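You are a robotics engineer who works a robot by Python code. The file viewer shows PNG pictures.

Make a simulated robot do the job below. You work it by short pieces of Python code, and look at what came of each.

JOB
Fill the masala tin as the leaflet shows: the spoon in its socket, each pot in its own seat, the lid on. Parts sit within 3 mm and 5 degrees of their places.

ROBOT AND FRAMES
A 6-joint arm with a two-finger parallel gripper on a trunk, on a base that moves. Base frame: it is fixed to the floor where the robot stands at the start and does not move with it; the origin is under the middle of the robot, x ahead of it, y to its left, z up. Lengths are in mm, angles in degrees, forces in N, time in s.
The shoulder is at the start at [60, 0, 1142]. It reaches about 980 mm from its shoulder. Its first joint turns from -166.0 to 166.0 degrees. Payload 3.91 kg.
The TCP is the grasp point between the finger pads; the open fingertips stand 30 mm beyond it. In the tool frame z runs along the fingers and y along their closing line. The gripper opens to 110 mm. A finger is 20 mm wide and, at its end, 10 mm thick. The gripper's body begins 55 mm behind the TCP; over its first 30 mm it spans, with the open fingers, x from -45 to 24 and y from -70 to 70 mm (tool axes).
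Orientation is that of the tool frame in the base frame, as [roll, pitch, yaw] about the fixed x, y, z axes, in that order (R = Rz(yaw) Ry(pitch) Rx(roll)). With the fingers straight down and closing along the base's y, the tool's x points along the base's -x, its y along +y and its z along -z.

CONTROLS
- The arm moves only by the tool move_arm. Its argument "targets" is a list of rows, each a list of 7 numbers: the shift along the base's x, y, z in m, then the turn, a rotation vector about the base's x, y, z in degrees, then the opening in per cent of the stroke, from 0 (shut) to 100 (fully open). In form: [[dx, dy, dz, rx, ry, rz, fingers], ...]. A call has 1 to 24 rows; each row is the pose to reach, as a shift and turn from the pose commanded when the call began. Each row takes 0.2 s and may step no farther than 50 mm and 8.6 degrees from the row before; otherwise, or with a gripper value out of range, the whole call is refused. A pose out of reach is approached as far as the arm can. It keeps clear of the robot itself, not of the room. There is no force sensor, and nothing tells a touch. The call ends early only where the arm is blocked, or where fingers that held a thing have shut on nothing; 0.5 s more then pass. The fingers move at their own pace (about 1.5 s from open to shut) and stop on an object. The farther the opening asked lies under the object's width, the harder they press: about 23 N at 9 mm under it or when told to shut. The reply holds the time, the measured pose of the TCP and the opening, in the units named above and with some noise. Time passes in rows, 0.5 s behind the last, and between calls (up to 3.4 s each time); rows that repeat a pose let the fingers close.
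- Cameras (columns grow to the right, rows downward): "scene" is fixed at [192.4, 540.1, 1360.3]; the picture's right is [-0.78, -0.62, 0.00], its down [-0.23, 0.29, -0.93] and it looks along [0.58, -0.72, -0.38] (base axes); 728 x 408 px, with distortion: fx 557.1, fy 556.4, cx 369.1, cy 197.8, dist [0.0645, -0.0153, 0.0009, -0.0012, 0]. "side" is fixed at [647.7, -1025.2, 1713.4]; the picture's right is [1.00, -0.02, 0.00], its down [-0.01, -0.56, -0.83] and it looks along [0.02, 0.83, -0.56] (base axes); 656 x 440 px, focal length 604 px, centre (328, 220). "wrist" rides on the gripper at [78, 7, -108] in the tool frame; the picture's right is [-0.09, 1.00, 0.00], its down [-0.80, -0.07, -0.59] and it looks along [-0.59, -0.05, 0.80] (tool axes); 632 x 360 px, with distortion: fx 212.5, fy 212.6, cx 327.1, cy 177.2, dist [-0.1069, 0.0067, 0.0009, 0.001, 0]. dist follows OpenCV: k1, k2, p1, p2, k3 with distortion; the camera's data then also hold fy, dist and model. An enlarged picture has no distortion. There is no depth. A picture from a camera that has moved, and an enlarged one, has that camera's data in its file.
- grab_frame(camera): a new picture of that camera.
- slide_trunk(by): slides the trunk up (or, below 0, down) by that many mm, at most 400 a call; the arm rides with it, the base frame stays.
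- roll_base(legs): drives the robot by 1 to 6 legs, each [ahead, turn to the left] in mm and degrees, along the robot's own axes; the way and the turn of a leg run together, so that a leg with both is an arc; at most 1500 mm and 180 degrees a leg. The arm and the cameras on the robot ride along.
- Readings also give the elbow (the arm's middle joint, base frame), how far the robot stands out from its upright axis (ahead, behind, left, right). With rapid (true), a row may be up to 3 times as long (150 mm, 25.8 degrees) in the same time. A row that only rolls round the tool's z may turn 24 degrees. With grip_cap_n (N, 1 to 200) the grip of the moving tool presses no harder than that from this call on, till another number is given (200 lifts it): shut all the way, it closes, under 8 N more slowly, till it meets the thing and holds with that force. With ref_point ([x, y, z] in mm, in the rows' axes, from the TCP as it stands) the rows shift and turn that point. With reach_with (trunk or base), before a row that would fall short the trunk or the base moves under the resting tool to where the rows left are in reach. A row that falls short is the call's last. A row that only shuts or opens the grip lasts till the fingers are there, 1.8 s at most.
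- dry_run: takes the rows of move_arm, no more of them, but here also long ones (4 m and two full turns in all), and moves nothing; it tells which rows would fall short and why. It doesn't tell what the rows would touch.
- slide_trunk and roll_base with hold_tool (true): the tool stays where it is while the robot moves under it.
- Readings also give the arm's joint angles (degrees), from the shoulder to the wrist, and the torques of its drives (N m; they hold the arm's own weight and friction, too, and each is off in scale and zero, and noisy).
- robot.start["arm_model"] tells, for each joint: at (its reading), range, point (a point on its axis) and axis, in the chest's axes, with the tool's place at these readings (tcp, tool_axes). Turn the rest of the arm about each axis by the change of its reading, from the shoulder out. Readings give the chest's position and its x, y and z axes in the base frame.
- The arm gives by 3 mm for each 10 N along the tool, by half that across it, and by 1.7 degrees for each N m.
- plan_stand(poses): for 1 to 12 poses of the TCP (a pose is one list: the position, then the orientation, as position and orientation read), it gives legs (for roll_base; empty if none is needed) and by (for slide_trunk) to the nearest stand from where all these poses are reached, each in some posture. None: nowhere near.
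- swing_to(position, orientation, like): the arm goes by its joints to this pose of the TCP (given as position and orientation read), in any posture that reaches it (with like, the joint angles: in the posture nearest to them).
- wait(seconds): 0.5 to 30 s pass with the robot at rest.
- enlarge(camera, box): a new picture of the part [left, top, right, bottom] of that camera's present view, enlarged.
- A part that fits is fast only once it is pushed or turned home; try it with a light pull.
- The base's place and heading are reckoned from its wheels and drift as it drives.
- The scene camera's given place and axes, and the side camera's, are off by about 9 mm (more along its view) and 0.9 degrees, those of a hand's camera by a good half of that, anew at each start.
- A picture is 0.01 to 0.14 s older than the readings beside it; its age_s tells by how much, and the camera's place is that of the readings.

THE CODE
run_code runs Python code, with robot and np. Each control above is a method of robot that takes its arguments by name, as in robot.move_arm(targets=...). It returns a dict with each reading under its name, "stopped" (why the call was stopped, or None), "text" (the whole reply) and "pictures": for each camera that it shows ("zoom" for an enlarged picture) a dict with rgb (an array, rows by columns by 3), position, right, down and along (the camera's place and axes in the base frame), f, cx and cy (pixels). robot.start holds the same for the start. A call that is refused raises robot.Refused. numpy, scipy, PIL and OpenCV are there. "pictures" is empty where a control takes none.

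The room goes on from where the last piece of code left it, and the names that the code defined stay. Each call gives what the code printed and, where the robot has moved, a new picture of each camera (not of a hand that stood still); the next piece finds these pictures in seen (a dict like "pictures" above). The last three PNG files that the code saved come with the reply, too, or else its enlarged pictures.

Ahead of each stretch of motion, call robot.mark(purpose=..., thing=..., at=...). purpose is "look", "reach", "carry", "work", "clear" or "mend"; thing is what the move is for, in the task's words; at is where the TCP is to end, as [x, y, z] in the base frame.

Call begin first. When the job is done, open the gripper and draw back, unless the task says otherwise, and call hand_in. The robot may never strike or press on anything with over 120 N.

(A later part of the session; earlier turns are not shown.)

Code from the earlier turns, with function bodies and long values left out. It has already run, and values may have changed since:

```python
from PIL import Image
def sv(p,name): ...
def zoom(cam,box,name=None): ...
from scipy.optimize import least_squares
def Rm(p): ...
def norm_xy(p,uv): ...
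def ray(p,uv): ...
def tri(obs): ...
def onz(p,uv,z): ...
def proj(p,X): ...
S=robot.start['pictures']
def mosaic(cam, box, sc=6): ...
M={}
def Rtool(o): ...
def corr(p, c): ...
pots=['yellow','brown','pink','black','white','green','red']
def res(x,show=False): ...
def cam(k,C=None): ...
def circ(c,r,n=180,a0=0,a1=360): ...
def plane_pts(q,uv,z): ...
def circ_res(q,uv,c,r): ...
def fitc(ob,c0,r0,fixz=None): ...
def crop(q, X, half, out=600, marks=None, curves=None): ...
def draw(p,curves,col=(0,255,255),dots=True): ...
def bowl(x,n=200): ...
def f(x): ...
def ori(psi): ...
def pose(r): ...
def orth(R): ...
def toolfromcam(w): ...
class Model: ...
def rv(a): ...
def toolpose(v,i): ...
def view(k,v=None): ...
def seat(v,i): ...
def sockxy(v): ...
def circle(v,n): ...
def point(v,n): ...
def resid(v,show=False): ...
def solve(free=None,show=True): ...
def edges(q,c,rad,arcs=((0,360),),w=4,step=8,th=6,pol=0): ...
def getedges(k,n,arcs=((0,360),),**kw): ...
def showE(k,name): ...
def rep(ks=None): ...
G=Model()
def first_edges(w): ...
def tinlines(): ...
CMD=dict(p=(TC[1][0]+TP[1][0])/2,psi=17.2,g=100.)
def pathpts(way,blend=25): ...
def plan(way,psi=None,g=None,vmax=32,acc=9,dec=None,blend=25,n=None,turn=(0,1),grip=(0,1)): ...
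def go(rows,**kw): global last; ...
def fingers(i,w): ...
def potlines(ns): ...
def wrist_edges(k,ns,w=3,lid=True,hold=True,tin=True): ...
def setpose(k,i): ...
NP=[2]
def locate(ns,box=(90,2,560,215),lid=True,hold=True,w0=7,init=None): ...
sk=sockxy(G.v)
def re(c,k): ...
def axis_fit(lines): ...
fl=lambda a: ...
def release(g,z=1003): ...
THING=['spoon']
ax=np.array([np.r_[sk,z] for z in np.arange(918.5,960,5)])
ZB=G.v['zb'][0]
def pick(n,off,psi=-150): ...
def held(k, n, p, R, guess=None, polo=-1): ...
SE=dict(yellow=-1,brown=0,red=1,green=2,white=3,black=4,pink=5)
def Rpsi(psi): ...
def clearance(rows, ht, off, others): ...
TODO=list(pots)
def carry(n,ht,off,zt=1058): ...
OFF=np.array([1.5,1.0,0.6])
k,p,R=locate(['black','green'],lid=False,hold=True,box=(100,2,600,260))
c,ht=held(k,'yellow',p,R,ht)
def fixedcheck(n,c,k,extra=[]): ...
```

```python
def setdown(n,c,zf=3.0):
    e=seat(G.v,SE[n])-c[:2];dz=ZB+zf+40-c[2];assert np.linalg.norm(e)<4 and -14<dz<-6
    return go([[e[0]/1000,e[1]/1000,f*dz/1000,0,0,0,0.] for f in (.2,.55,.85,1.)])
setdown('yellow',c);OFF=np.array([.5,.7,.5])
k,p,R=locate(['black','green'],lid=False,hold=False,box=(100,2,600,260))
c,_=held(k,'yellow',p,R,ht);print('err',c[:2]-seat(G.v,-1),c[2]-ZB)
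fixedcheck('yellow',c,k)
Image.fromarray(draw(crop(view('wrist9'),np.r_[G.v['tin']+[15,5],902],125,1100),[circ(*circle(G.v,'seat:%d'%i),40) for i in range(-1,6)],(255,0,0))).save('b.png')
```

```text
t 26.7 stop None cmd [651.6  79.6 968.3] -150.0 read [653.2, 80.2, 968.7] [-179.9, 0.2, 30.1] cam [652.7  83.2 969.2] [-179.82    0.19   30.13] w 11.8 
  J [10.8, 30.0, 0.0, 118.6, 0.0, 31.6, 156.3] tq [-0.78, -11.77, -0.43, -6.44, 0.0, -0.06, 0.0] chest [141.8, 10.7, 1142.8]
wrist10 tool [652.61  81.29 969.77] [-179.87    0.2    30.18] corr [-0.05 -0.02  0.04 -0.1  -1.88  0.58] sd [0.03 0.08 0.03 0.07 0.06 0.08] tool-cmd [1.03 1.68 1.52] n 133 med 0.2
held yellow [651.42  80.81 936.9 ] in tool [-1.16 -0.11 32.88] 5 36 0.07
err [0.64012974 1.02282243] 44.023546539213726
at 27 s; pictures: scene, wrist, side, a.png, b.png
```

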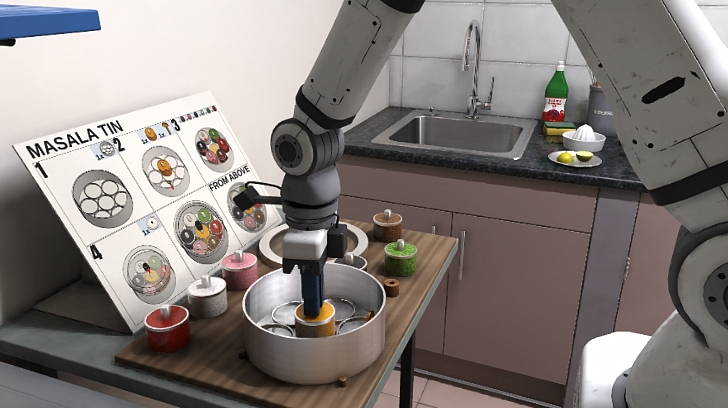

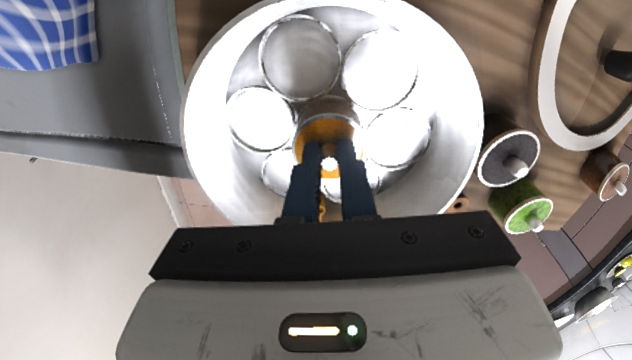

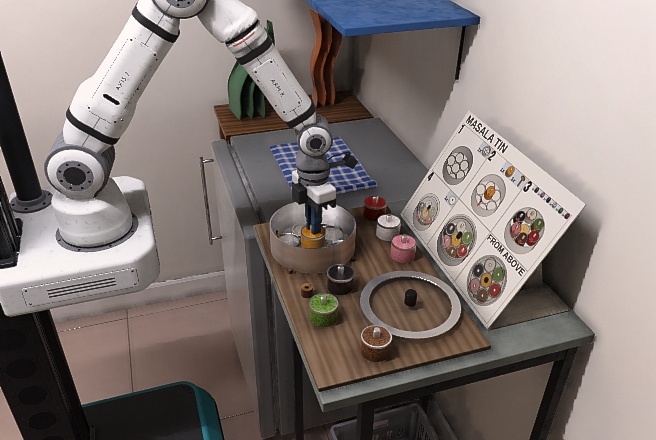

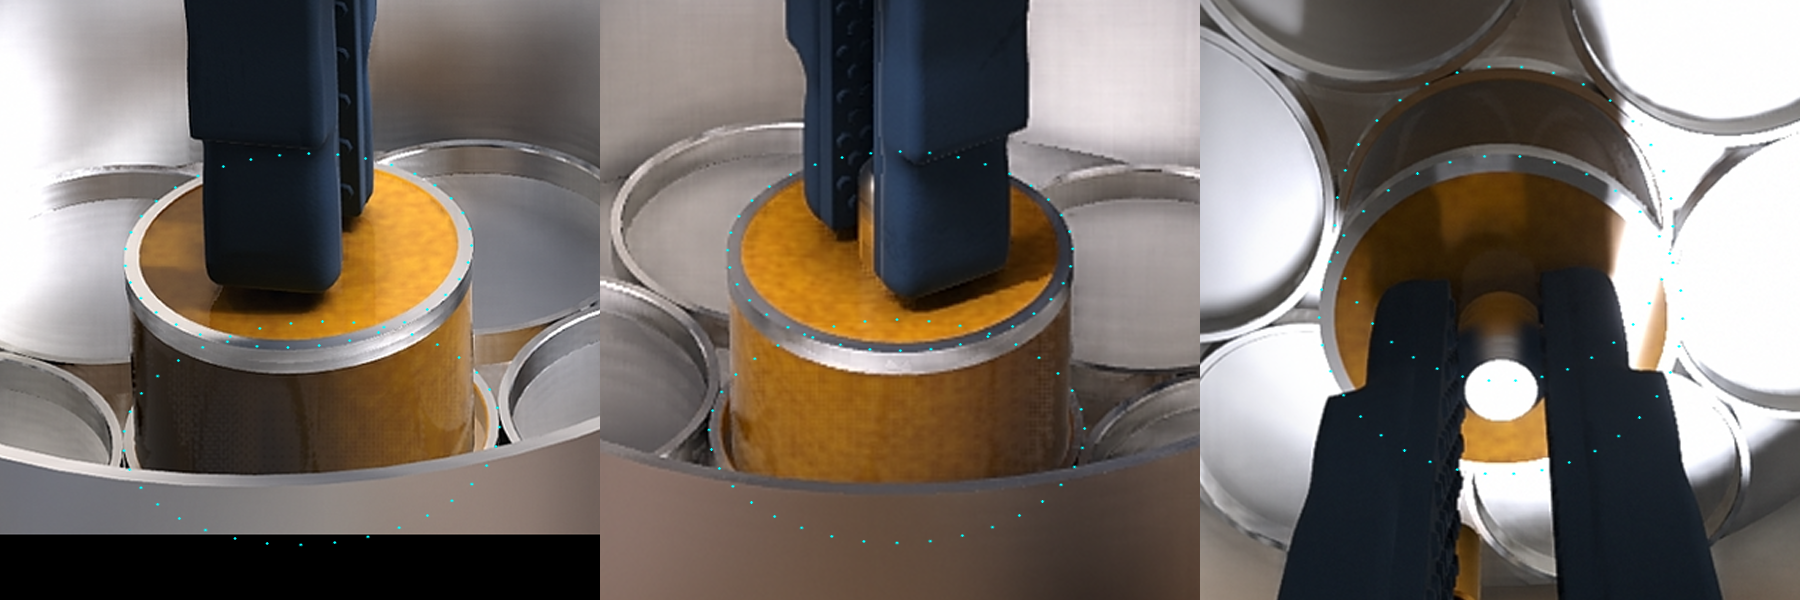

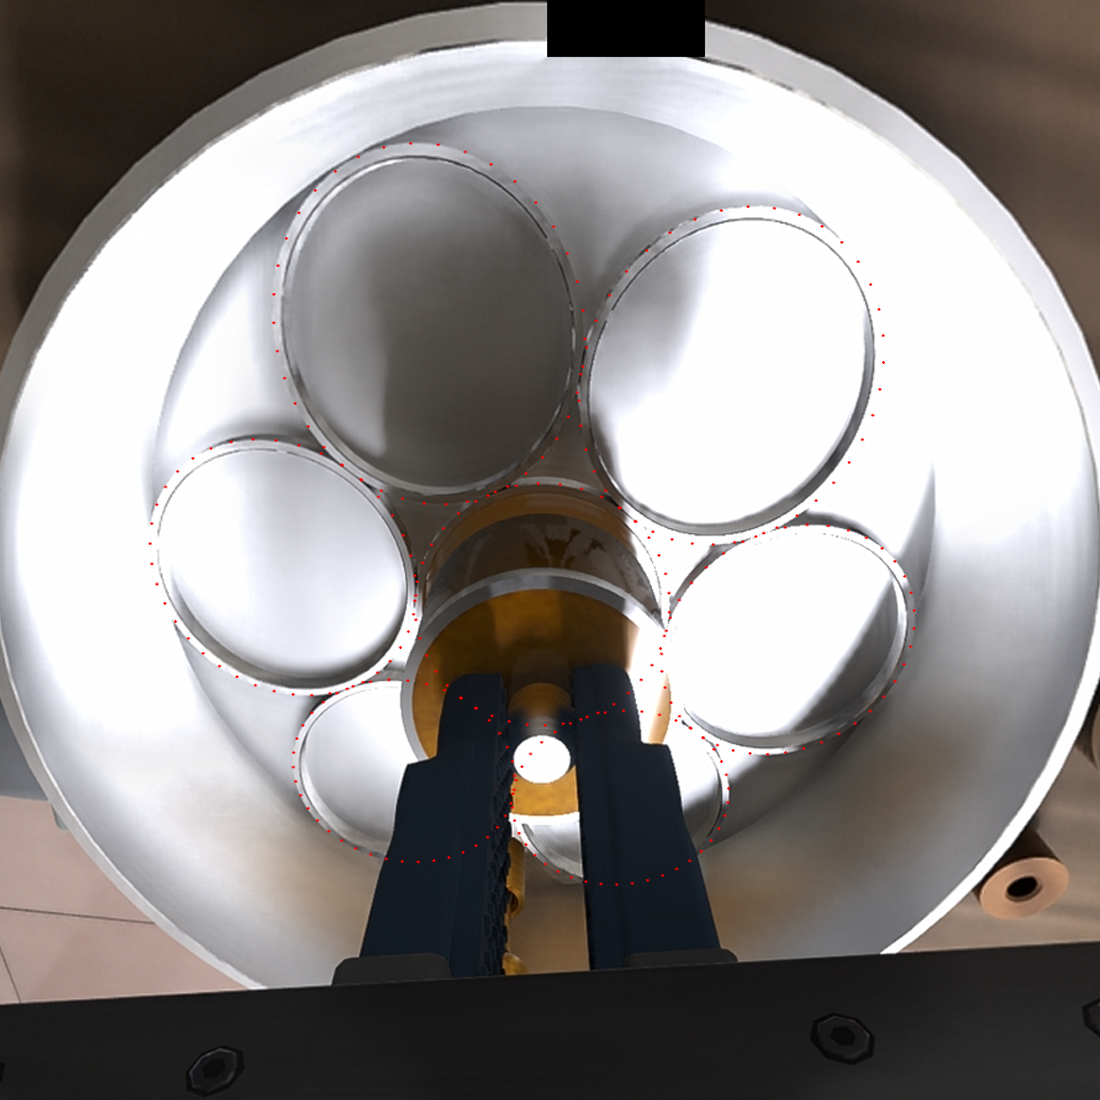

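```python
release(19,1003)
def placed(n,k=None,guess=None,show=True):
    # free 3D fit of a seated pot's rim from the fixed cameras (and a wrist picture)
    c=np.r_[seat(G.v,SE[n]),ZB+44] if guess is None else guess.copy();ro,ri=G.v['potd'][1:3]
    for cm,kk in(('scene','s'),('side','d')):
        u=proj(corr(S[cm],G.v[cm]),c)[0];H,W=S[cm]['rgb'].shape[:2];M[kk]=mosaic(cm,[u[0]-W/12,u[1]-H/12,u[0]+W/12,u[1]+H/12],6)
    qs=[view(kk) for kk in ['s','d']+([k] if k else [])]
    rr,pol=(ri,0) if n!='white' else (ro,0)
    for w in(5,3,2):
        es=[edges(q,c,rr,w=w,step=6,pol=pol) for q in qs]
        s=least_squares(lambda x:np.concatenate([circ_res(q,e,x,rr) for q,e in zip(qs,es) if len(e)]),c,loss='cauchy',f_scale=.7);c=s.x
    print('placed',n,'err',(c[:2]-seat(G.v,SE[n])).round(2),'h',round(c[2]-ZB,2),[len(e) for e in es],np.median(np.abs(s.fun)).round(2))
    if show: Image.fromarray(np.hstack([draw(crop(q,c,40,450),[circ(np.r_[seat(G.v,SE[n]),ZB+44],ro,36)]) for q in qs])).save('b.png')
k,p,R=locate(['black','green'],lid=False,hold=False,box=(100,2,600,260))
placed('yellow',k,c)
OFF=np.array([1.2,2.2,0.4])
pick('brown',OFF)
k,p,R=locate(['black','green'],lid=True,hold=True,box=(60,2,480,215))
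c,ht=held(k,'brown',p,R,np.array([0,0,p[2]-ZB-40]));print(G.v['brown'])
Image.fromarray(draw(crop(view(k),c,50,450),[circ(c,G.v['potd'][1],36)])).save('a.png')
```

```text
t 28.5 stop None cmd [ 651.6   79.6 1003. ] -150.0 read [653.2, 79.8, 1002.5] [-179.9, 0.2, 30.1] cam [ 652.8   81.  1002.7] [-179.98    0.16   30.11] w 21.0 
  J [10.8, 26.1, 0.0, 118.0, 0.0, 36.2, 156.3] tq [-0.18, -12.58, -0.45, -7.79, 0.07, 0.08, -0.07] chest [142.0, 10.7, 1142.7]
wrist11 tool [ 652.53   81.11 1003.44] [-179.9     0.19   30.17] corr [ 0.05  0.06  0.06 -0.28  0.12  0.73] sd [0.04 0.09 0.03 0.12 0.08 0.09] tool-cmd [0.95 1.5  0.44] n 158 med 0.23
placed yellow err [0.63 0.99] h 43.93 [56, 53, 40] 0.16
t 32.3 stop None cmd [ 763.3 -240.9  966. ] -150.0 read [764.8, -239.5, 965.3] [179.9, 0.0, 30.2] cam [ 765.4 -237.9  965.5] [179.79  -0.02  30.2 ] w 11.9 
  J [42.6, 47.7, 0.0, 83.2, -0.1, 49.1, 124.5] tq [-0.54, -18.21, -0.47, -9.15, 0.02, 0.05, -0.03] chest [142.2, 10.7, 1142.7]
wrist12 tool [ 764.13 -236.45  966.19] [179.98  -0.01  30.26] corr [ 0.16  0.1   0.07 -1.24  1.49  0.74] sd [0.06 0.05 0.03 0.14 0.08 0.22] tool-cmd [0.8  4.48 0.21] n 191 med 0.42
held brown [ 763.43 -236.74  932.88] in tool [-0.76 -0.12 33.31] 41 42 0.52
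[ 764.52647153 -238.72817904]
at 32 s; pictures: scene, wrist, side, b.png, a.png
```

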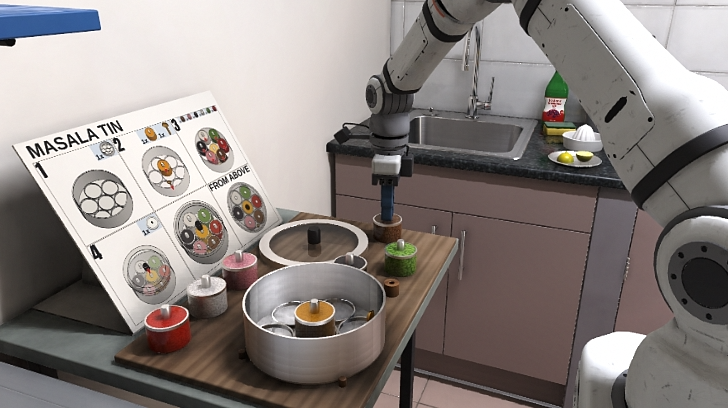

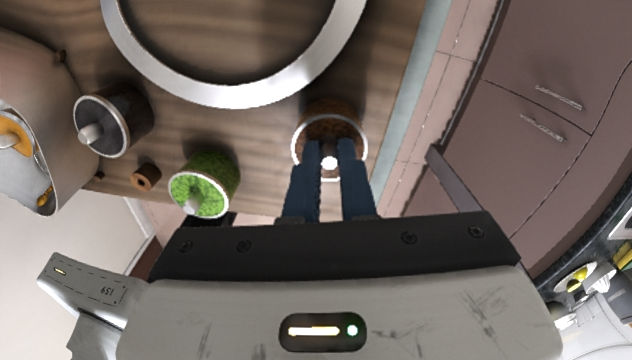

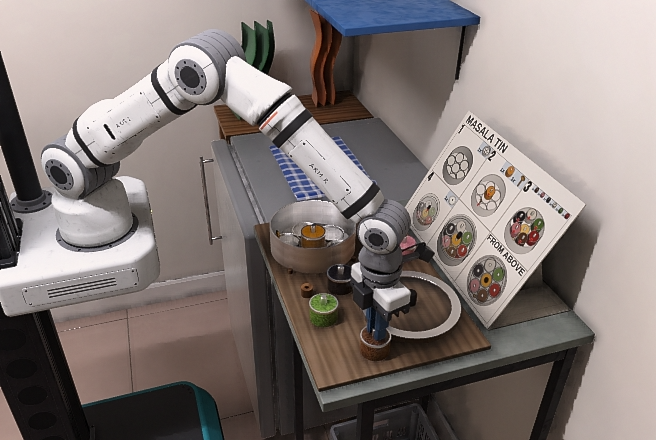

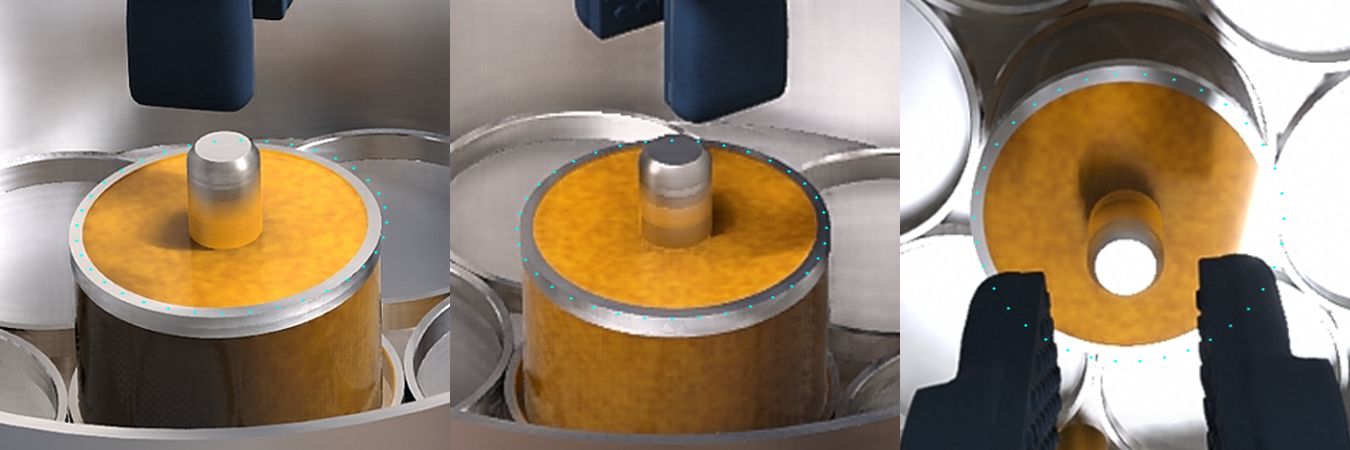

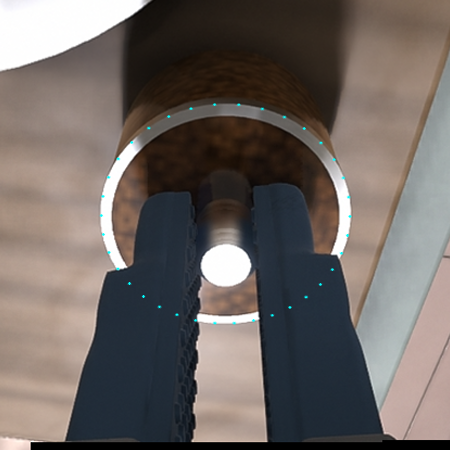

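```python
def carry(n,ht,off,z0=1054,z1=1074):
    t=np.r_[seat(G.v,SE[n]),ZB+9.4+4+40]-Rpsi(CMD['psi'])@ht;c=t-off
    rows=plan([np.r_[CMD['p'][:2],z0],np.r_[c[:2],z1],c],vmax=34,acc=10,dec=3.5,blend=27)
    cl=clearance(rows,ht,off,[o for o in TODO if o!=n]);print(len(rows),cl);assert min(cl.values())>9
    robot.mark(purpose='carry',thing=n+' pot',at=fl(t-[0,0,9.5]));TODO.remove(n)
    return go(rows)
OFF=np.array([0.9,1.2,0.5])
carry('brown',ht,OFF)
k,p,R=locate(['black','green'],lid=False,hold=True,box=(80,2,600,240))
c,ht=held(k,'brown',p,R,ht);print('err',c[:2]-seat(G.v,0))
fixedcheck('brown',c,k)
```

```text
21 {'rim': np.float64(33.0), 'black': np.float64(41.5), 'green': np.float64(37.6)}
t 36.8 stop None cmd [609.1  34.9 979.1] -150.0 read [611.6, 37.0, 978.5] [179.9, 0.0, 30.2] cam [611.3  37.3 979. ] [179.85  -0.03  30.2 ] w 11.8 
  J [16.2, 24.5, 0.0, 126.7, -0.2, 28.7, 151.0] tq [-0.68, -11.99, -0.45, -6.67, 0.02, -0.01, -0.02] chest [142.2, 10.8, 1142.7]
wrist13 tool [610.57  37.25 979.9 ] [179.89   0.01  30.22] corr [ 0.02  0.05  0.02 -0.75 -0.02  0.86] sd [0.03 0.08 0.03 0.13 0.09 0.08] tool-cmd [1.45 2.39 0.82] n 152 med 0.22
held brown [609.84  36.88 946.61] in tool [-0.8  -0.11 33.3 ] 23 38 0.28
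err [0.54151856 1.10666336]
at 37 s; pictures: scene, wrist, side, a.png
```

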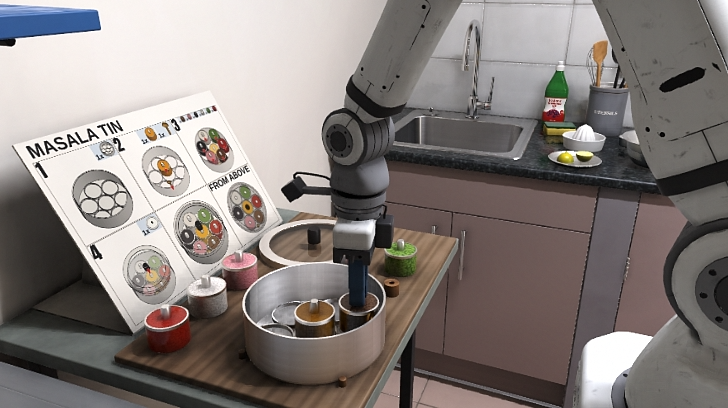

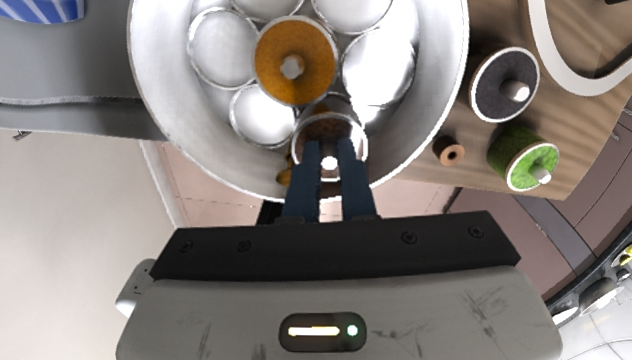

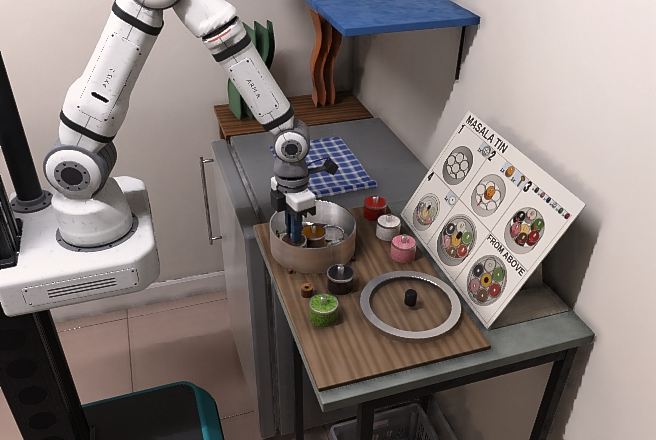

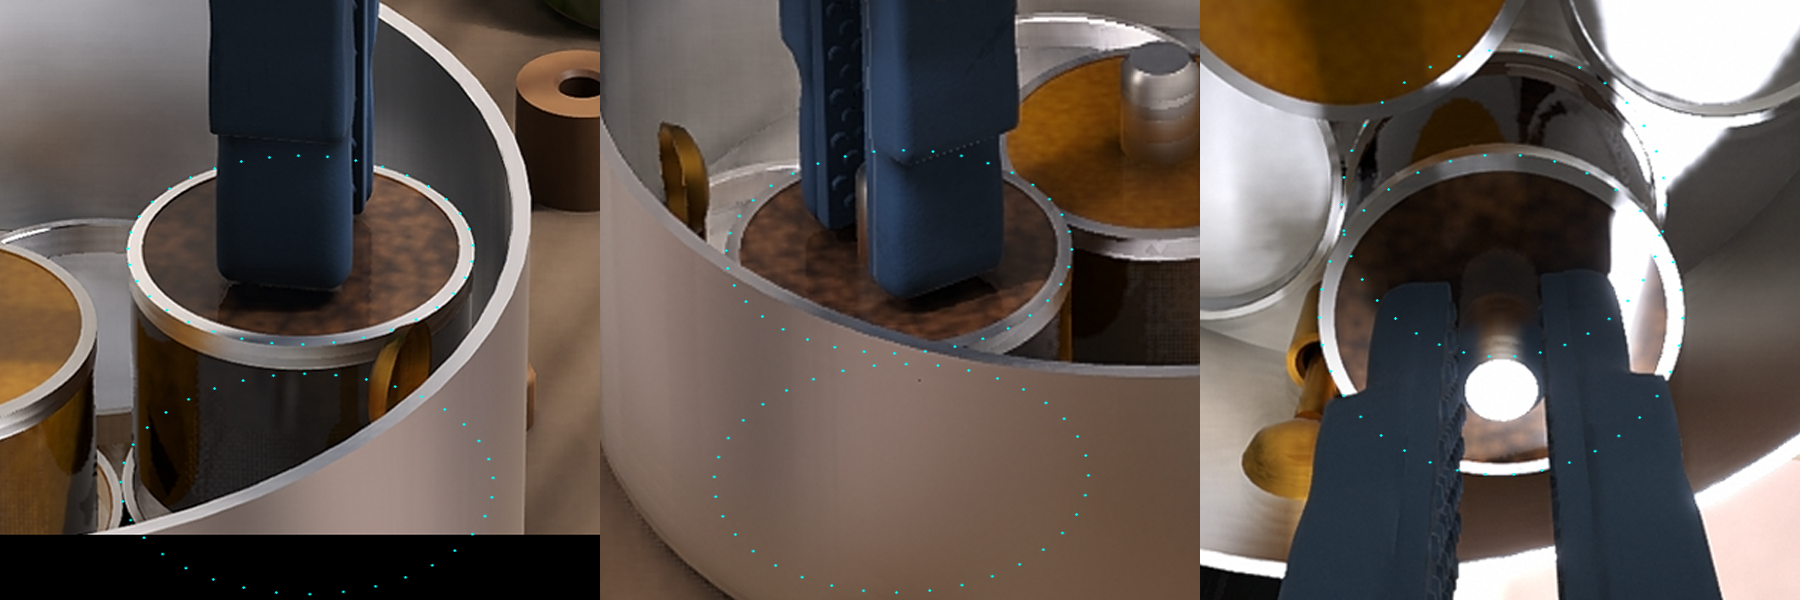

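```python
def finish(n,c,ht,ns,box,lid=False,hold=False):
    global OFF
    OFF=toolpose(G.v,NP[0])[0]-CMD['p']
    setdown(n,c,3.5)
    k,p,R=locate(ns,lid=lid,hold=hold,box=box)
    c,h2=held(k,n,p,R,ht);e=c[:2]-seat(G.v,SE[n]);print('err',e,c[2]-ZB)
    if c[2]-ZB>44.7 or np.linalg.norm(e)>2.1 or np.linalg.norm(h2-ht)>.5:
        fixedcheck(n,c,k);raise RuntimeError('check seat')
    release(19,1003)
    k,p,R=locate(ns,lid=lid,hold=hold,box=box);placed(n,k,c)
def grab(n,off,ns,box,lid=True,hold=False):
    global OFF
    OFF=np.array(off,float);pick(n,OFF)
    k,p,R=locate(ns,lid=lid,hold=hold,box=box)
    c,ht=held(k,n,p,R,np.array([0,0,p[2]-ZB-40]));print(G.v[n])
    Image.fromarray(draw(crop(view(k),c,50,450),[circ(c,G.v['potd'][1],36)])).save('a.png');return ht
finish('brown',c,ht,['black','green'],(80,2,600,240),hold=True)
ht=grab('pink',[1,2,.3],['black','white','red'],(60,2,600,260))
```

```text
t 37.8 stop None cmd [608.6  33.8 968.9] -150.0 read [610.0, 34.8, 969.1] [179.9, 0.0, 30.2] cam [608.9  35.5 969.5] [179.94   0.05  30.17] w 11.8 
  J [16.5, 25.9, 0.0, 126.9, -0.1, 27.2, 150.6] tq [-0.81, -10.23, -0.58, -5.59, -0.03, -0.08, 0.01] chest [141.6, 10.8, 1142.9]
wrist14 tool [609.93  35.66 970.09] [179.93  -0.02  30.23] corr [ 0.03 -0.06  0.07  1.03  0.18  0.63] sd [0.03 0.08 0.03 0.12 0.09 0.07] tool-cmd [1.35 1.91 1.24] n 153 med 0.24
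held brown [609.21  35.31 936.8 ] in tool [-0.81 -0.11 33.29] 20 38 0.23
err [-0.09478096 -0.46722284] 43.92355551784692
t 39.5 stop None cmd [ 608.6   33.8 1003. ] -150.0 read [610.5, 35.7, 1001.4] [179.9, 0.0, 30.2] cam [ 610.4   36.4 1001.4] [179.87  -0.01  30.27] w 20.9 
  J [16.3, 21.6, 0.0, 126.4, -0.2, 32.0, 150.8] tq [-0.69, -11.3, -0.46, -7.27, 0.05, 0.06, -0.04] chest [142.2, 10.7, 1142.7]
wrist15 tool [ 609.83   36.32 1002.03] [179.91  -0.02  30.23] corr [ 0.04  0.01 -0.03 -0.59 -0.08  0.66] sd [0.03 0.09 0.03 0.16 0.1  0.09] tool-cmd [ 1.25  2.57 -0.97] n 161 med 0.17
placed brown err [-0.15 -0.5 ] h 44.05 [52, 29, 39] 0.16
t 42.9 stop None cmd [848.8  44.5 966.1] -150.0 read [851.2, 45.7, 964.5] [-180.0, 0.1, 30.2] cam [850.5  47.5 964.9] [179.95   0.21  30.17] w 11.9 
  J [15.7, 51.1, 0.0, 76.1, -0.1, 53.0, 151.4] tq [-0.44, -18.84, -0.52, -9.22, 0.02, 0.04, -0.02] chest [142.2, 10.8, 1142.8]
wrist16 tool [849.38  47.47 966.51] [-179.95    0.24   30.26] corr [ 0.08  0.08  0.08 -1.15 -0.07  1.63] sd [0.03 0.08 0.02 0.09 0.09 0.05] tool-cmd [0.58 2.95 0.44] n 184 med 0.35
held pink [849.19  47.52 932.88] in tool [ 0.   -0.1  33.63] 42 41 0.46
[849.79925919  46.51619223]
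at 43 s; pictures: scene, wrist, side, b.png, a.png
```

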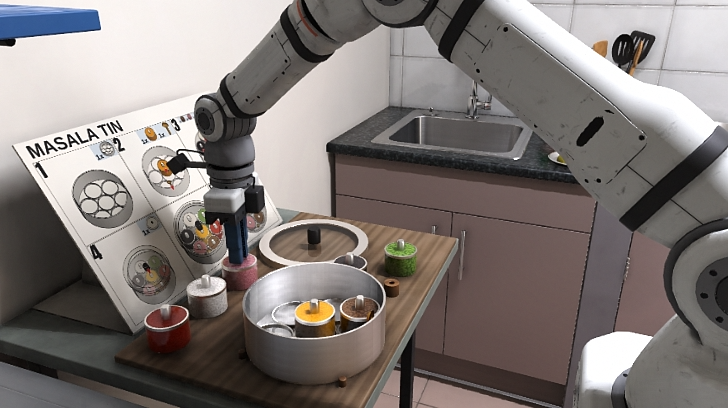

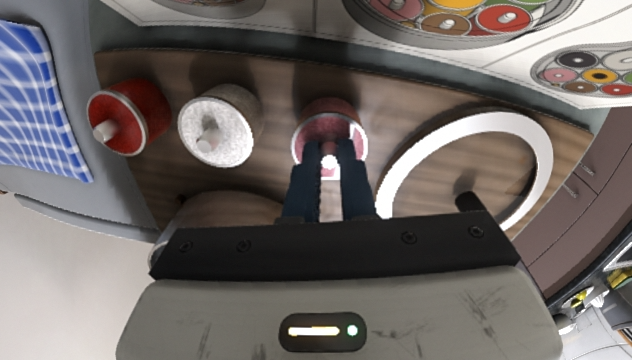

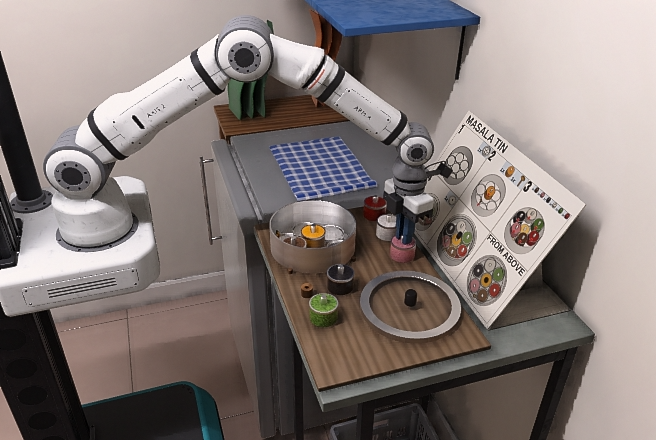

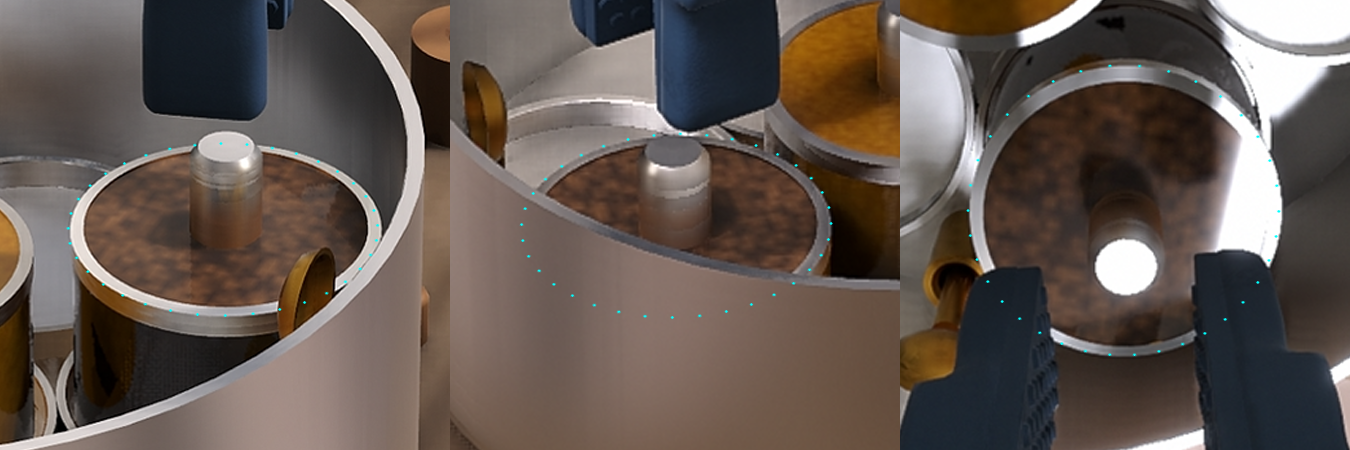

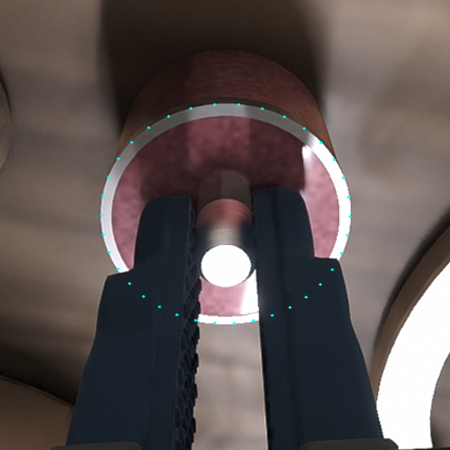

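```python
def bring(n,ht,off,ns,box,lid=False,hold=False):
    global OFF
    OFF=np.array(off,float);carry(n,ht,OFF)
    k,p,R=locate(ns,lid=lid,hold=hold,box=box)
    c,ht=held(k,n,p,R,ht);print('err',c[:2]-seat(G.v,SE[n]));fixedcheck(n,c,k);return c,ht
c,ht=bring('pink',ht,[1.2,1.8,.5],['black','green'],(80,2,600,240),hold=True)
```

```text
19 {'rim': np.float64(26.9)}
t 47.0 stop None cmd [590.8  91.8 979.4] -150.0 read [592.4, 91.3, 977.9] [-180.0, 0.1, 30.2] cam [592.6  93.9 979. ] [-179.97    0.21   30.14] w 11.8 
  J [8.1, 23.6, 0.0, 128.9, -0.2, 27.7, 159.0] tq [-0.06, -12.02, -0.41, -6.47, 0.06, 0.01, -0.05] chest [142.1, 10.8, 1142.7]
wrist17 tool [592.18  92.77 978.84] [-179.98    0.26   30.22] corr [-0.03  0.04  0.09 -0.45 -1.14 -0.15] sd [0.03 0.08 0.03 0.15 0.08 0.1 ] tool-cmd [ 1.41  0.96 -0.56] n 150 med 0.19
held pink [591.96  92.75 945.23] in tool [-0.06 -0.08 33.61] 24 32 0.37
err [ 0.02774702 -0.95577917]
at 47 s; pictures: scene, wrist, side, a.png
```

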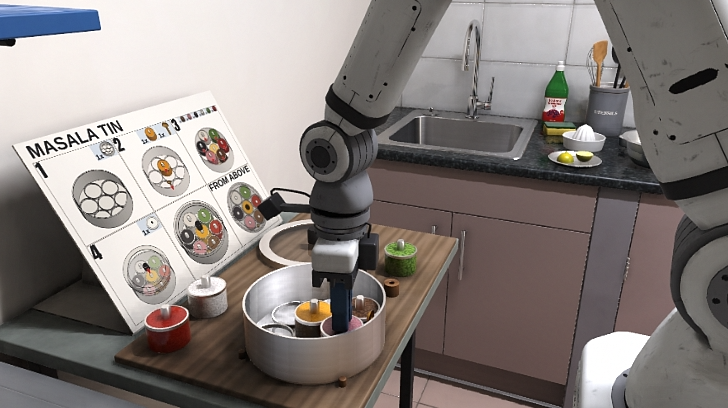

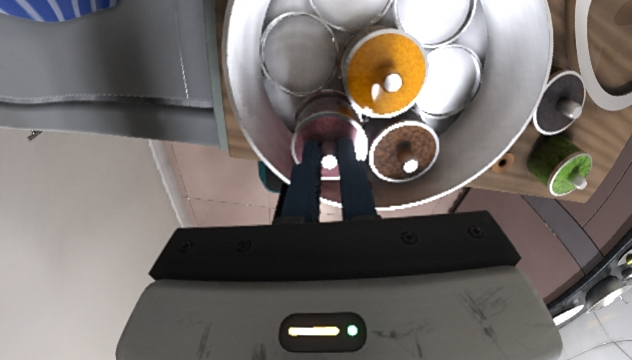

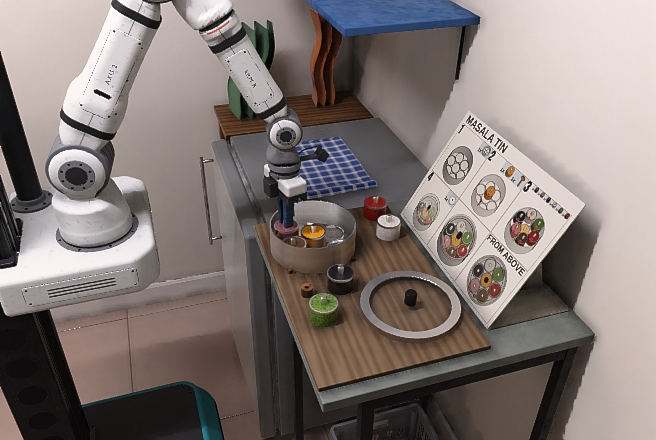

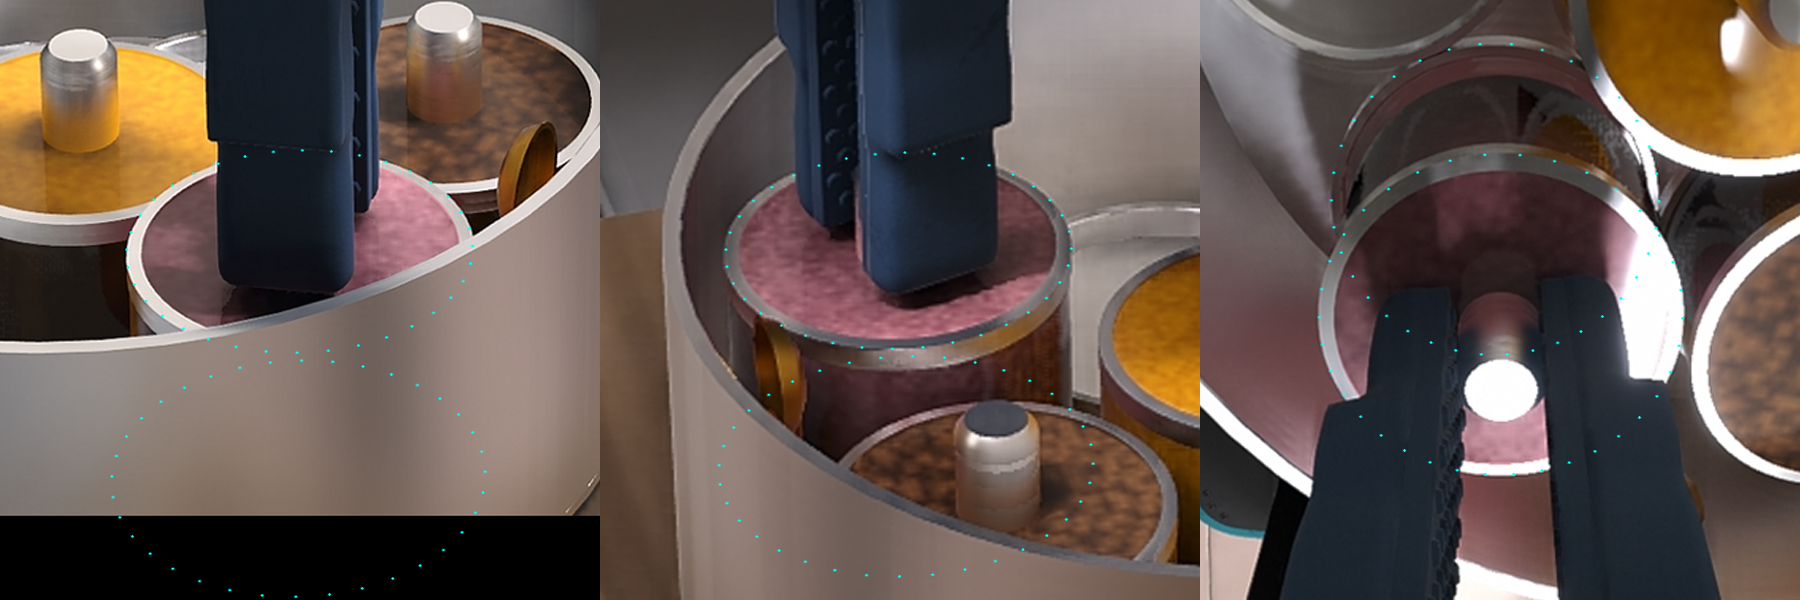

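```python
finish('pink',c,ht,['black','green'],(80,2,600,240))
ht=grab('black',[1,2.2,.3],['green'],(60,2,600,260),hold=True)
```

```text
t 48.1 stop None cmd [590.7  92.8 970.6] -150.0 read [593.3, 93.0, 969.2] [-180.0, 0.1, 30.2] cam [593.   94.1 969. ] [179.99   0.2   30.15] w 11.8 
  J [8.0, 24.8, 0.0, 128.9, -0.2, 26.5, 159.2] tq [-0.81, -11.8, -0.52, -6.63, 0.01, -0.03, 0.0] chest [142.2, 10.8, 1142.7]
wrist18 tool [593.    93.95 970.63] [-179.99    0.22   30.22] corr [-0.    0.03  0.07  0.01 -0.1   1.66] sd [0.03 0.07 0.03 0.14 0.08 0.1 ] tool-cmd [2.25 1.19 0.08] n 130 med 0.23
held pink [592.78  93.92 937.03] in tool [-0.07 -0.07 33.6 ] 21 32 0.29
err [0.8568166  0.21662536] 44.15406965195325
t 49.9 stop None cmd [ 590.7   92.8 1003. ] -150.0 read [593.2, 94.7, 1003.4] [-179.9, -0.1, 30.2] cam [ 592.4   95.5 1003.3] [179.98   0.01  30.17] w 21.0 
  J [7.9, 20.2, 0.0, 128.5, 0.1, 31.3, 159.0] tq [-0.55, -10.88, -0.42, -7.06, 0.03, 0.06, -0.05] chest [142.1, 10.7, 1142.7]
wrist19 tool [ 591.65   94.38 1003.57] [-179.95   -0.03   30.21] corr [ 0.08 -0.01  0.04 -0.76 -1.11  0.26] sd [0.03 0.09 0.03 0.18 0.09 0.13] tool-cmd [0.9  1.61 0.57] n 146 med 0.17
placed pink err [0.79 0.36] h 44.01 [28, 50, 44] 0.27
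t 53.3 stop None cmd [706.1 -61.1 966.1] -150.0 read [706.6, -60.2, 965.0] [179.9, -0.1, 30.1] cam [705.5 -57.5 965.3] [179.78  -0.14  30.18] w 11.6 
  J [27.2, 35.6, 0.0, 107.9, 0.0, 36.3, 139.9] tq [-0.54, -15.04, -0.59, -7.57, 0.04, 0.02, -0.03] chest [142.2, 10.7, 1142.7]
wrist20 tool [705.69 -57.86 966.37] [179.88  -0.16  30.13] corr [ 0.1   0.04 -0.05  0.22 -0.35  1.09] sd [0.07 0.06 0.03 0.08 0.1  0.17] tool-cmd [-0.45  3.21  0.29] n 125 med 0.55
held black [706.42 -57.39 932.88] in tool [ 0.78 -0.11 33.49] 41 42 0.54
[707.14333812 -58.87123933]
at 53 s; pictures: scene, wrist, side, b.png, a.png
```

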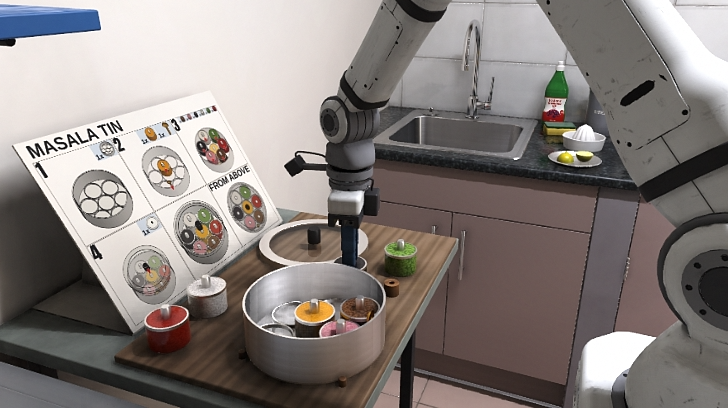

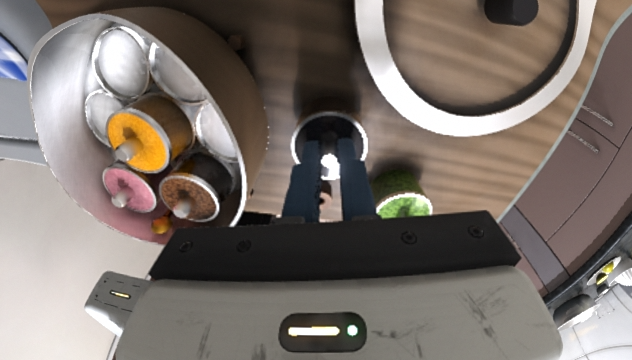

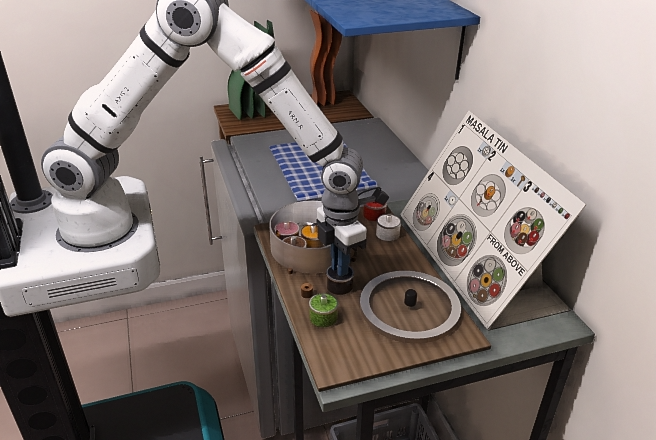

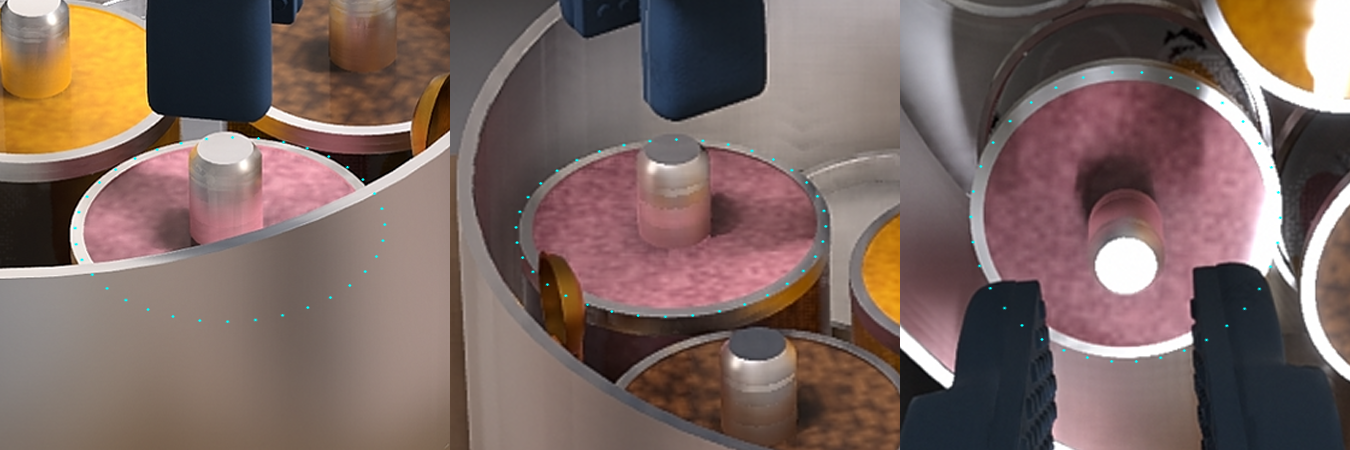

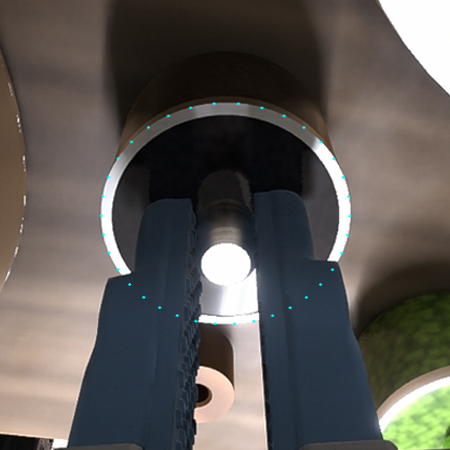

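```python
_circle=circle
IN={'yellow':[.63,.99],'brown':[-.15,-.5],'pink':[.8,.33]}
def circle(v,n):
    t=n.split(':')
    if t[0]=='pot' and t[1].startswith('in_'):
        m=t[1][3:];d=v['potd'];return np.r_[seat(v,SE[m])+IN[m],v['zb'][0]+44],d[1] if t[2]=='o' else d[2]
    return _circle(v,n)
ins=lambda:['in_'+n for n in IN]
c,ht=bring('black',ht,[1.1,1.4,.2],ins(),(80,2,600,260))
```

```text
18 {'rim': np.float64(23.4)}
t 57.2 stop None cmd [631.7 135.8 979.6] -150.0 read [633.3, 136.1, 977.8] [179.9, -0.1, 30.1] cam [632.6 136.1 978.5] [179.88  -0.06  30.23] w 11.6 
  J [3.4, 27.7, 0.0, 120.6, -0.1, 31.5, 163.8] tq [-0.77, -13.13, -0.58, -7.03, 0.04, -0.03, -0.02] chest [142.2, 10.8, 1142.7]
wrist21 tool [632.57 136.56 979.45] [179.91  -0.08  30.23] corr [ 0.04 -0.01 -0.01 -0.    0.45  0.95] sd [0.07 0.07 0.09 0.14 0.07 0.13] tool-cmd [ 0.88  0.73 -0.12] n 155 med 0.26
held black [633.26 136.95 945.97] in tool [ 0.75 -0.05 33.48] 19 36 0.32
err [-0.14300793 -0.7578265 ]
at 57 s; pictures: scene, wrist, side, a.png
```

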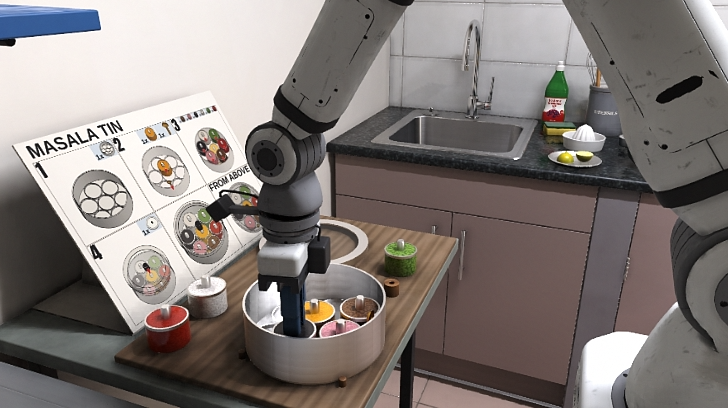

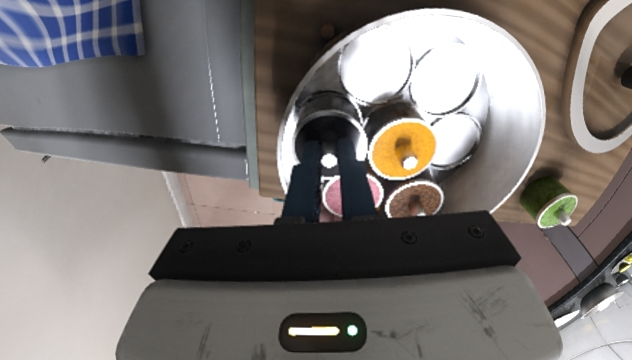

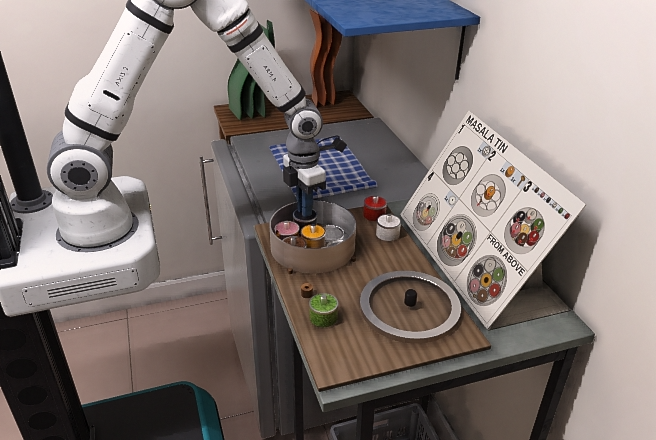

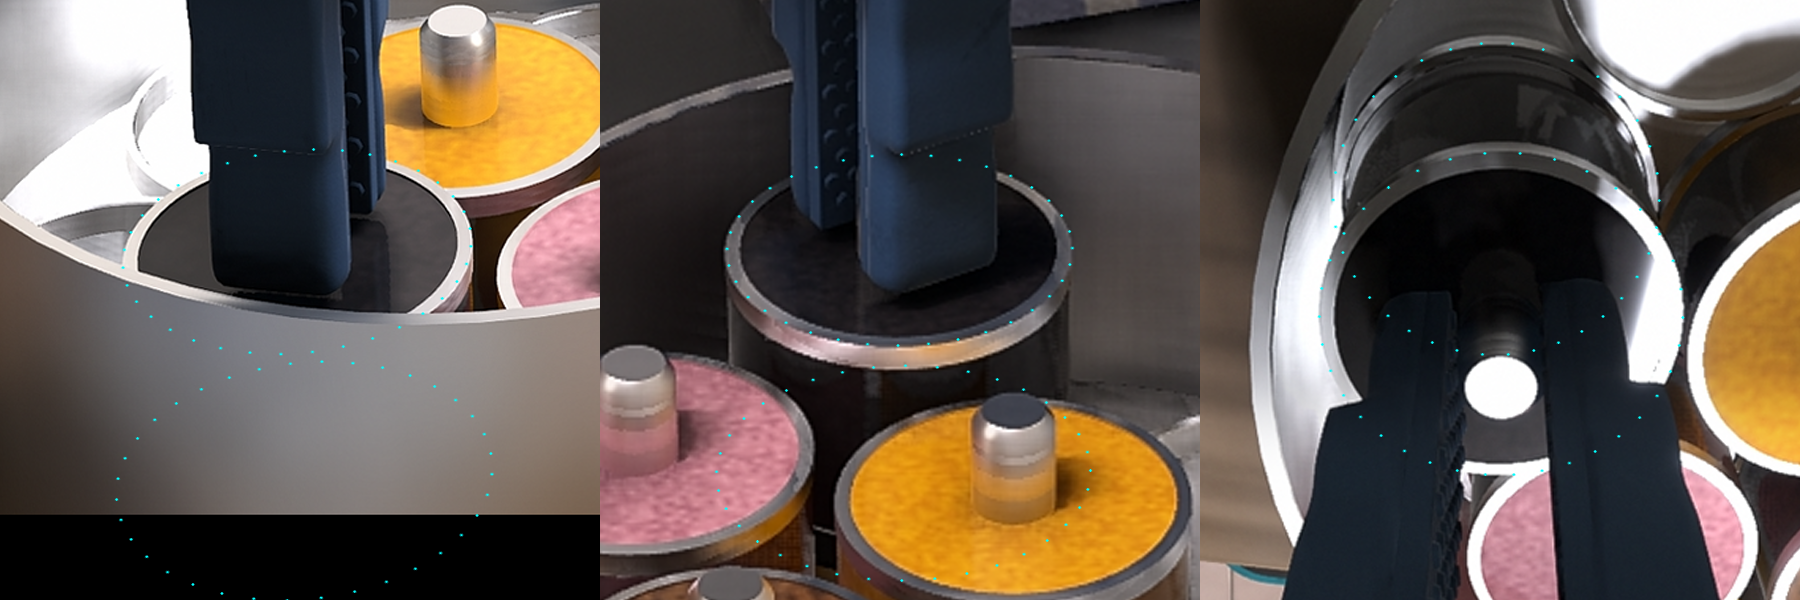

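```python
finish('black',c,ht,ins(),(80,2,600,260))
ht=grab('white',[.6,1.8,.3],['red'],(60,2,600,260))
```

```text
t 58.2 stop None cmd [631.8 136.6 970. ] -150.0 read [635.8, 135.0, 969.8] [179.9, -0.1, 30.1] cam [634.4 138.5 970.3] [179.84  -0.08  30.19] w 11.6 
  J [3.3, 29.0, 0.0, 120.4, -0.2, 30.4, 163.9] tq [-0.07, -12.06, -0.53, -7.07, 0.11, -0.19, -0.11] chest [141.9, 10.7, 1142.8]
wrist22 tool [633.81 136.92 970.47] [179.9   -0.09  30.2 ] corr [ 0.06  0.03  0.01 -0.61 -1.59  0.2 ] sd [0.07 0.07 0.09 0.13 0.06 0.13] tool-cmd [1.98 0.34 0.49] n 137 med 0.21
held black [634.51 137.32 936.99] in tool [ 0.75 -0.05 33.48] 22 36 0.37
err [ 1.10643562 -0.39010417] 44.118404278822595
t 60.0 stop None cmd [ 631.8  136.6 1003. ] -150.0 read [634.9, 137.4, 1001.7] [179.9, -0.1, 30.1] cam [ 635.   139.3 1001.7] [179.93  -0.14  30.12] w 20.7 
  J [3.2, 25.2, 0.0, 119.8, -0.1, 34.9, 164.0] tq [-0.48, -12.77, -0.34, -7.18, 0.04, 0.09, -0.03] chest [142.2, 10.8, 1142.7]
wrist23 tool [ 633.83  138.45 1002.21] [179.91  -0.06  30.17] corr [-0.06  0.06  0.05 -1.15 -0.87  0.51] sd [0.08 0.08 0.09 0.16 0.1  0.16] tool-cmd [ 2.    1.86 -0.79] n 171 med 0.25
placed black err [ 0.98 -0.38] h 44.05 [26, 55, 48] 0.13
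t 63.2 stop None cmd [824.6 125.5 966.1] -150.0 read [826.0, 127.2, 966.9] [180.0, 0.1, 30.2] cam [825.8 129.1 966.7] [-179.95    0.02   30.19] w 11.7 
  J [8.3, 48.7, 0.0, 80.8, 0.0, 50.6, 158.7] tq [-0.43, -18.28, -0.55, -9.39, 0.06, 0.04, -0.05] chest [142.2, 10.8, 1142.7]
wrist24 tool [824.48 128.41 967.84] [-179.91    0.14   30.26] corr [-0.02  0.12  0.07 -1.27 -0.74  1.1 ] sd [0.03 0.06 0.02 0.12 0.09 0.11] tool-cmd [-0.16  2.9   1.76] n 172 med 0.39
held white [824.79 128.7  932.88] in tool [ 0.49 -0.04 34.95] 42 0 0.19
[825.2389034  127.31447382]
at 63 s; pictures: scene, wrist, side, b.png, a.png
```

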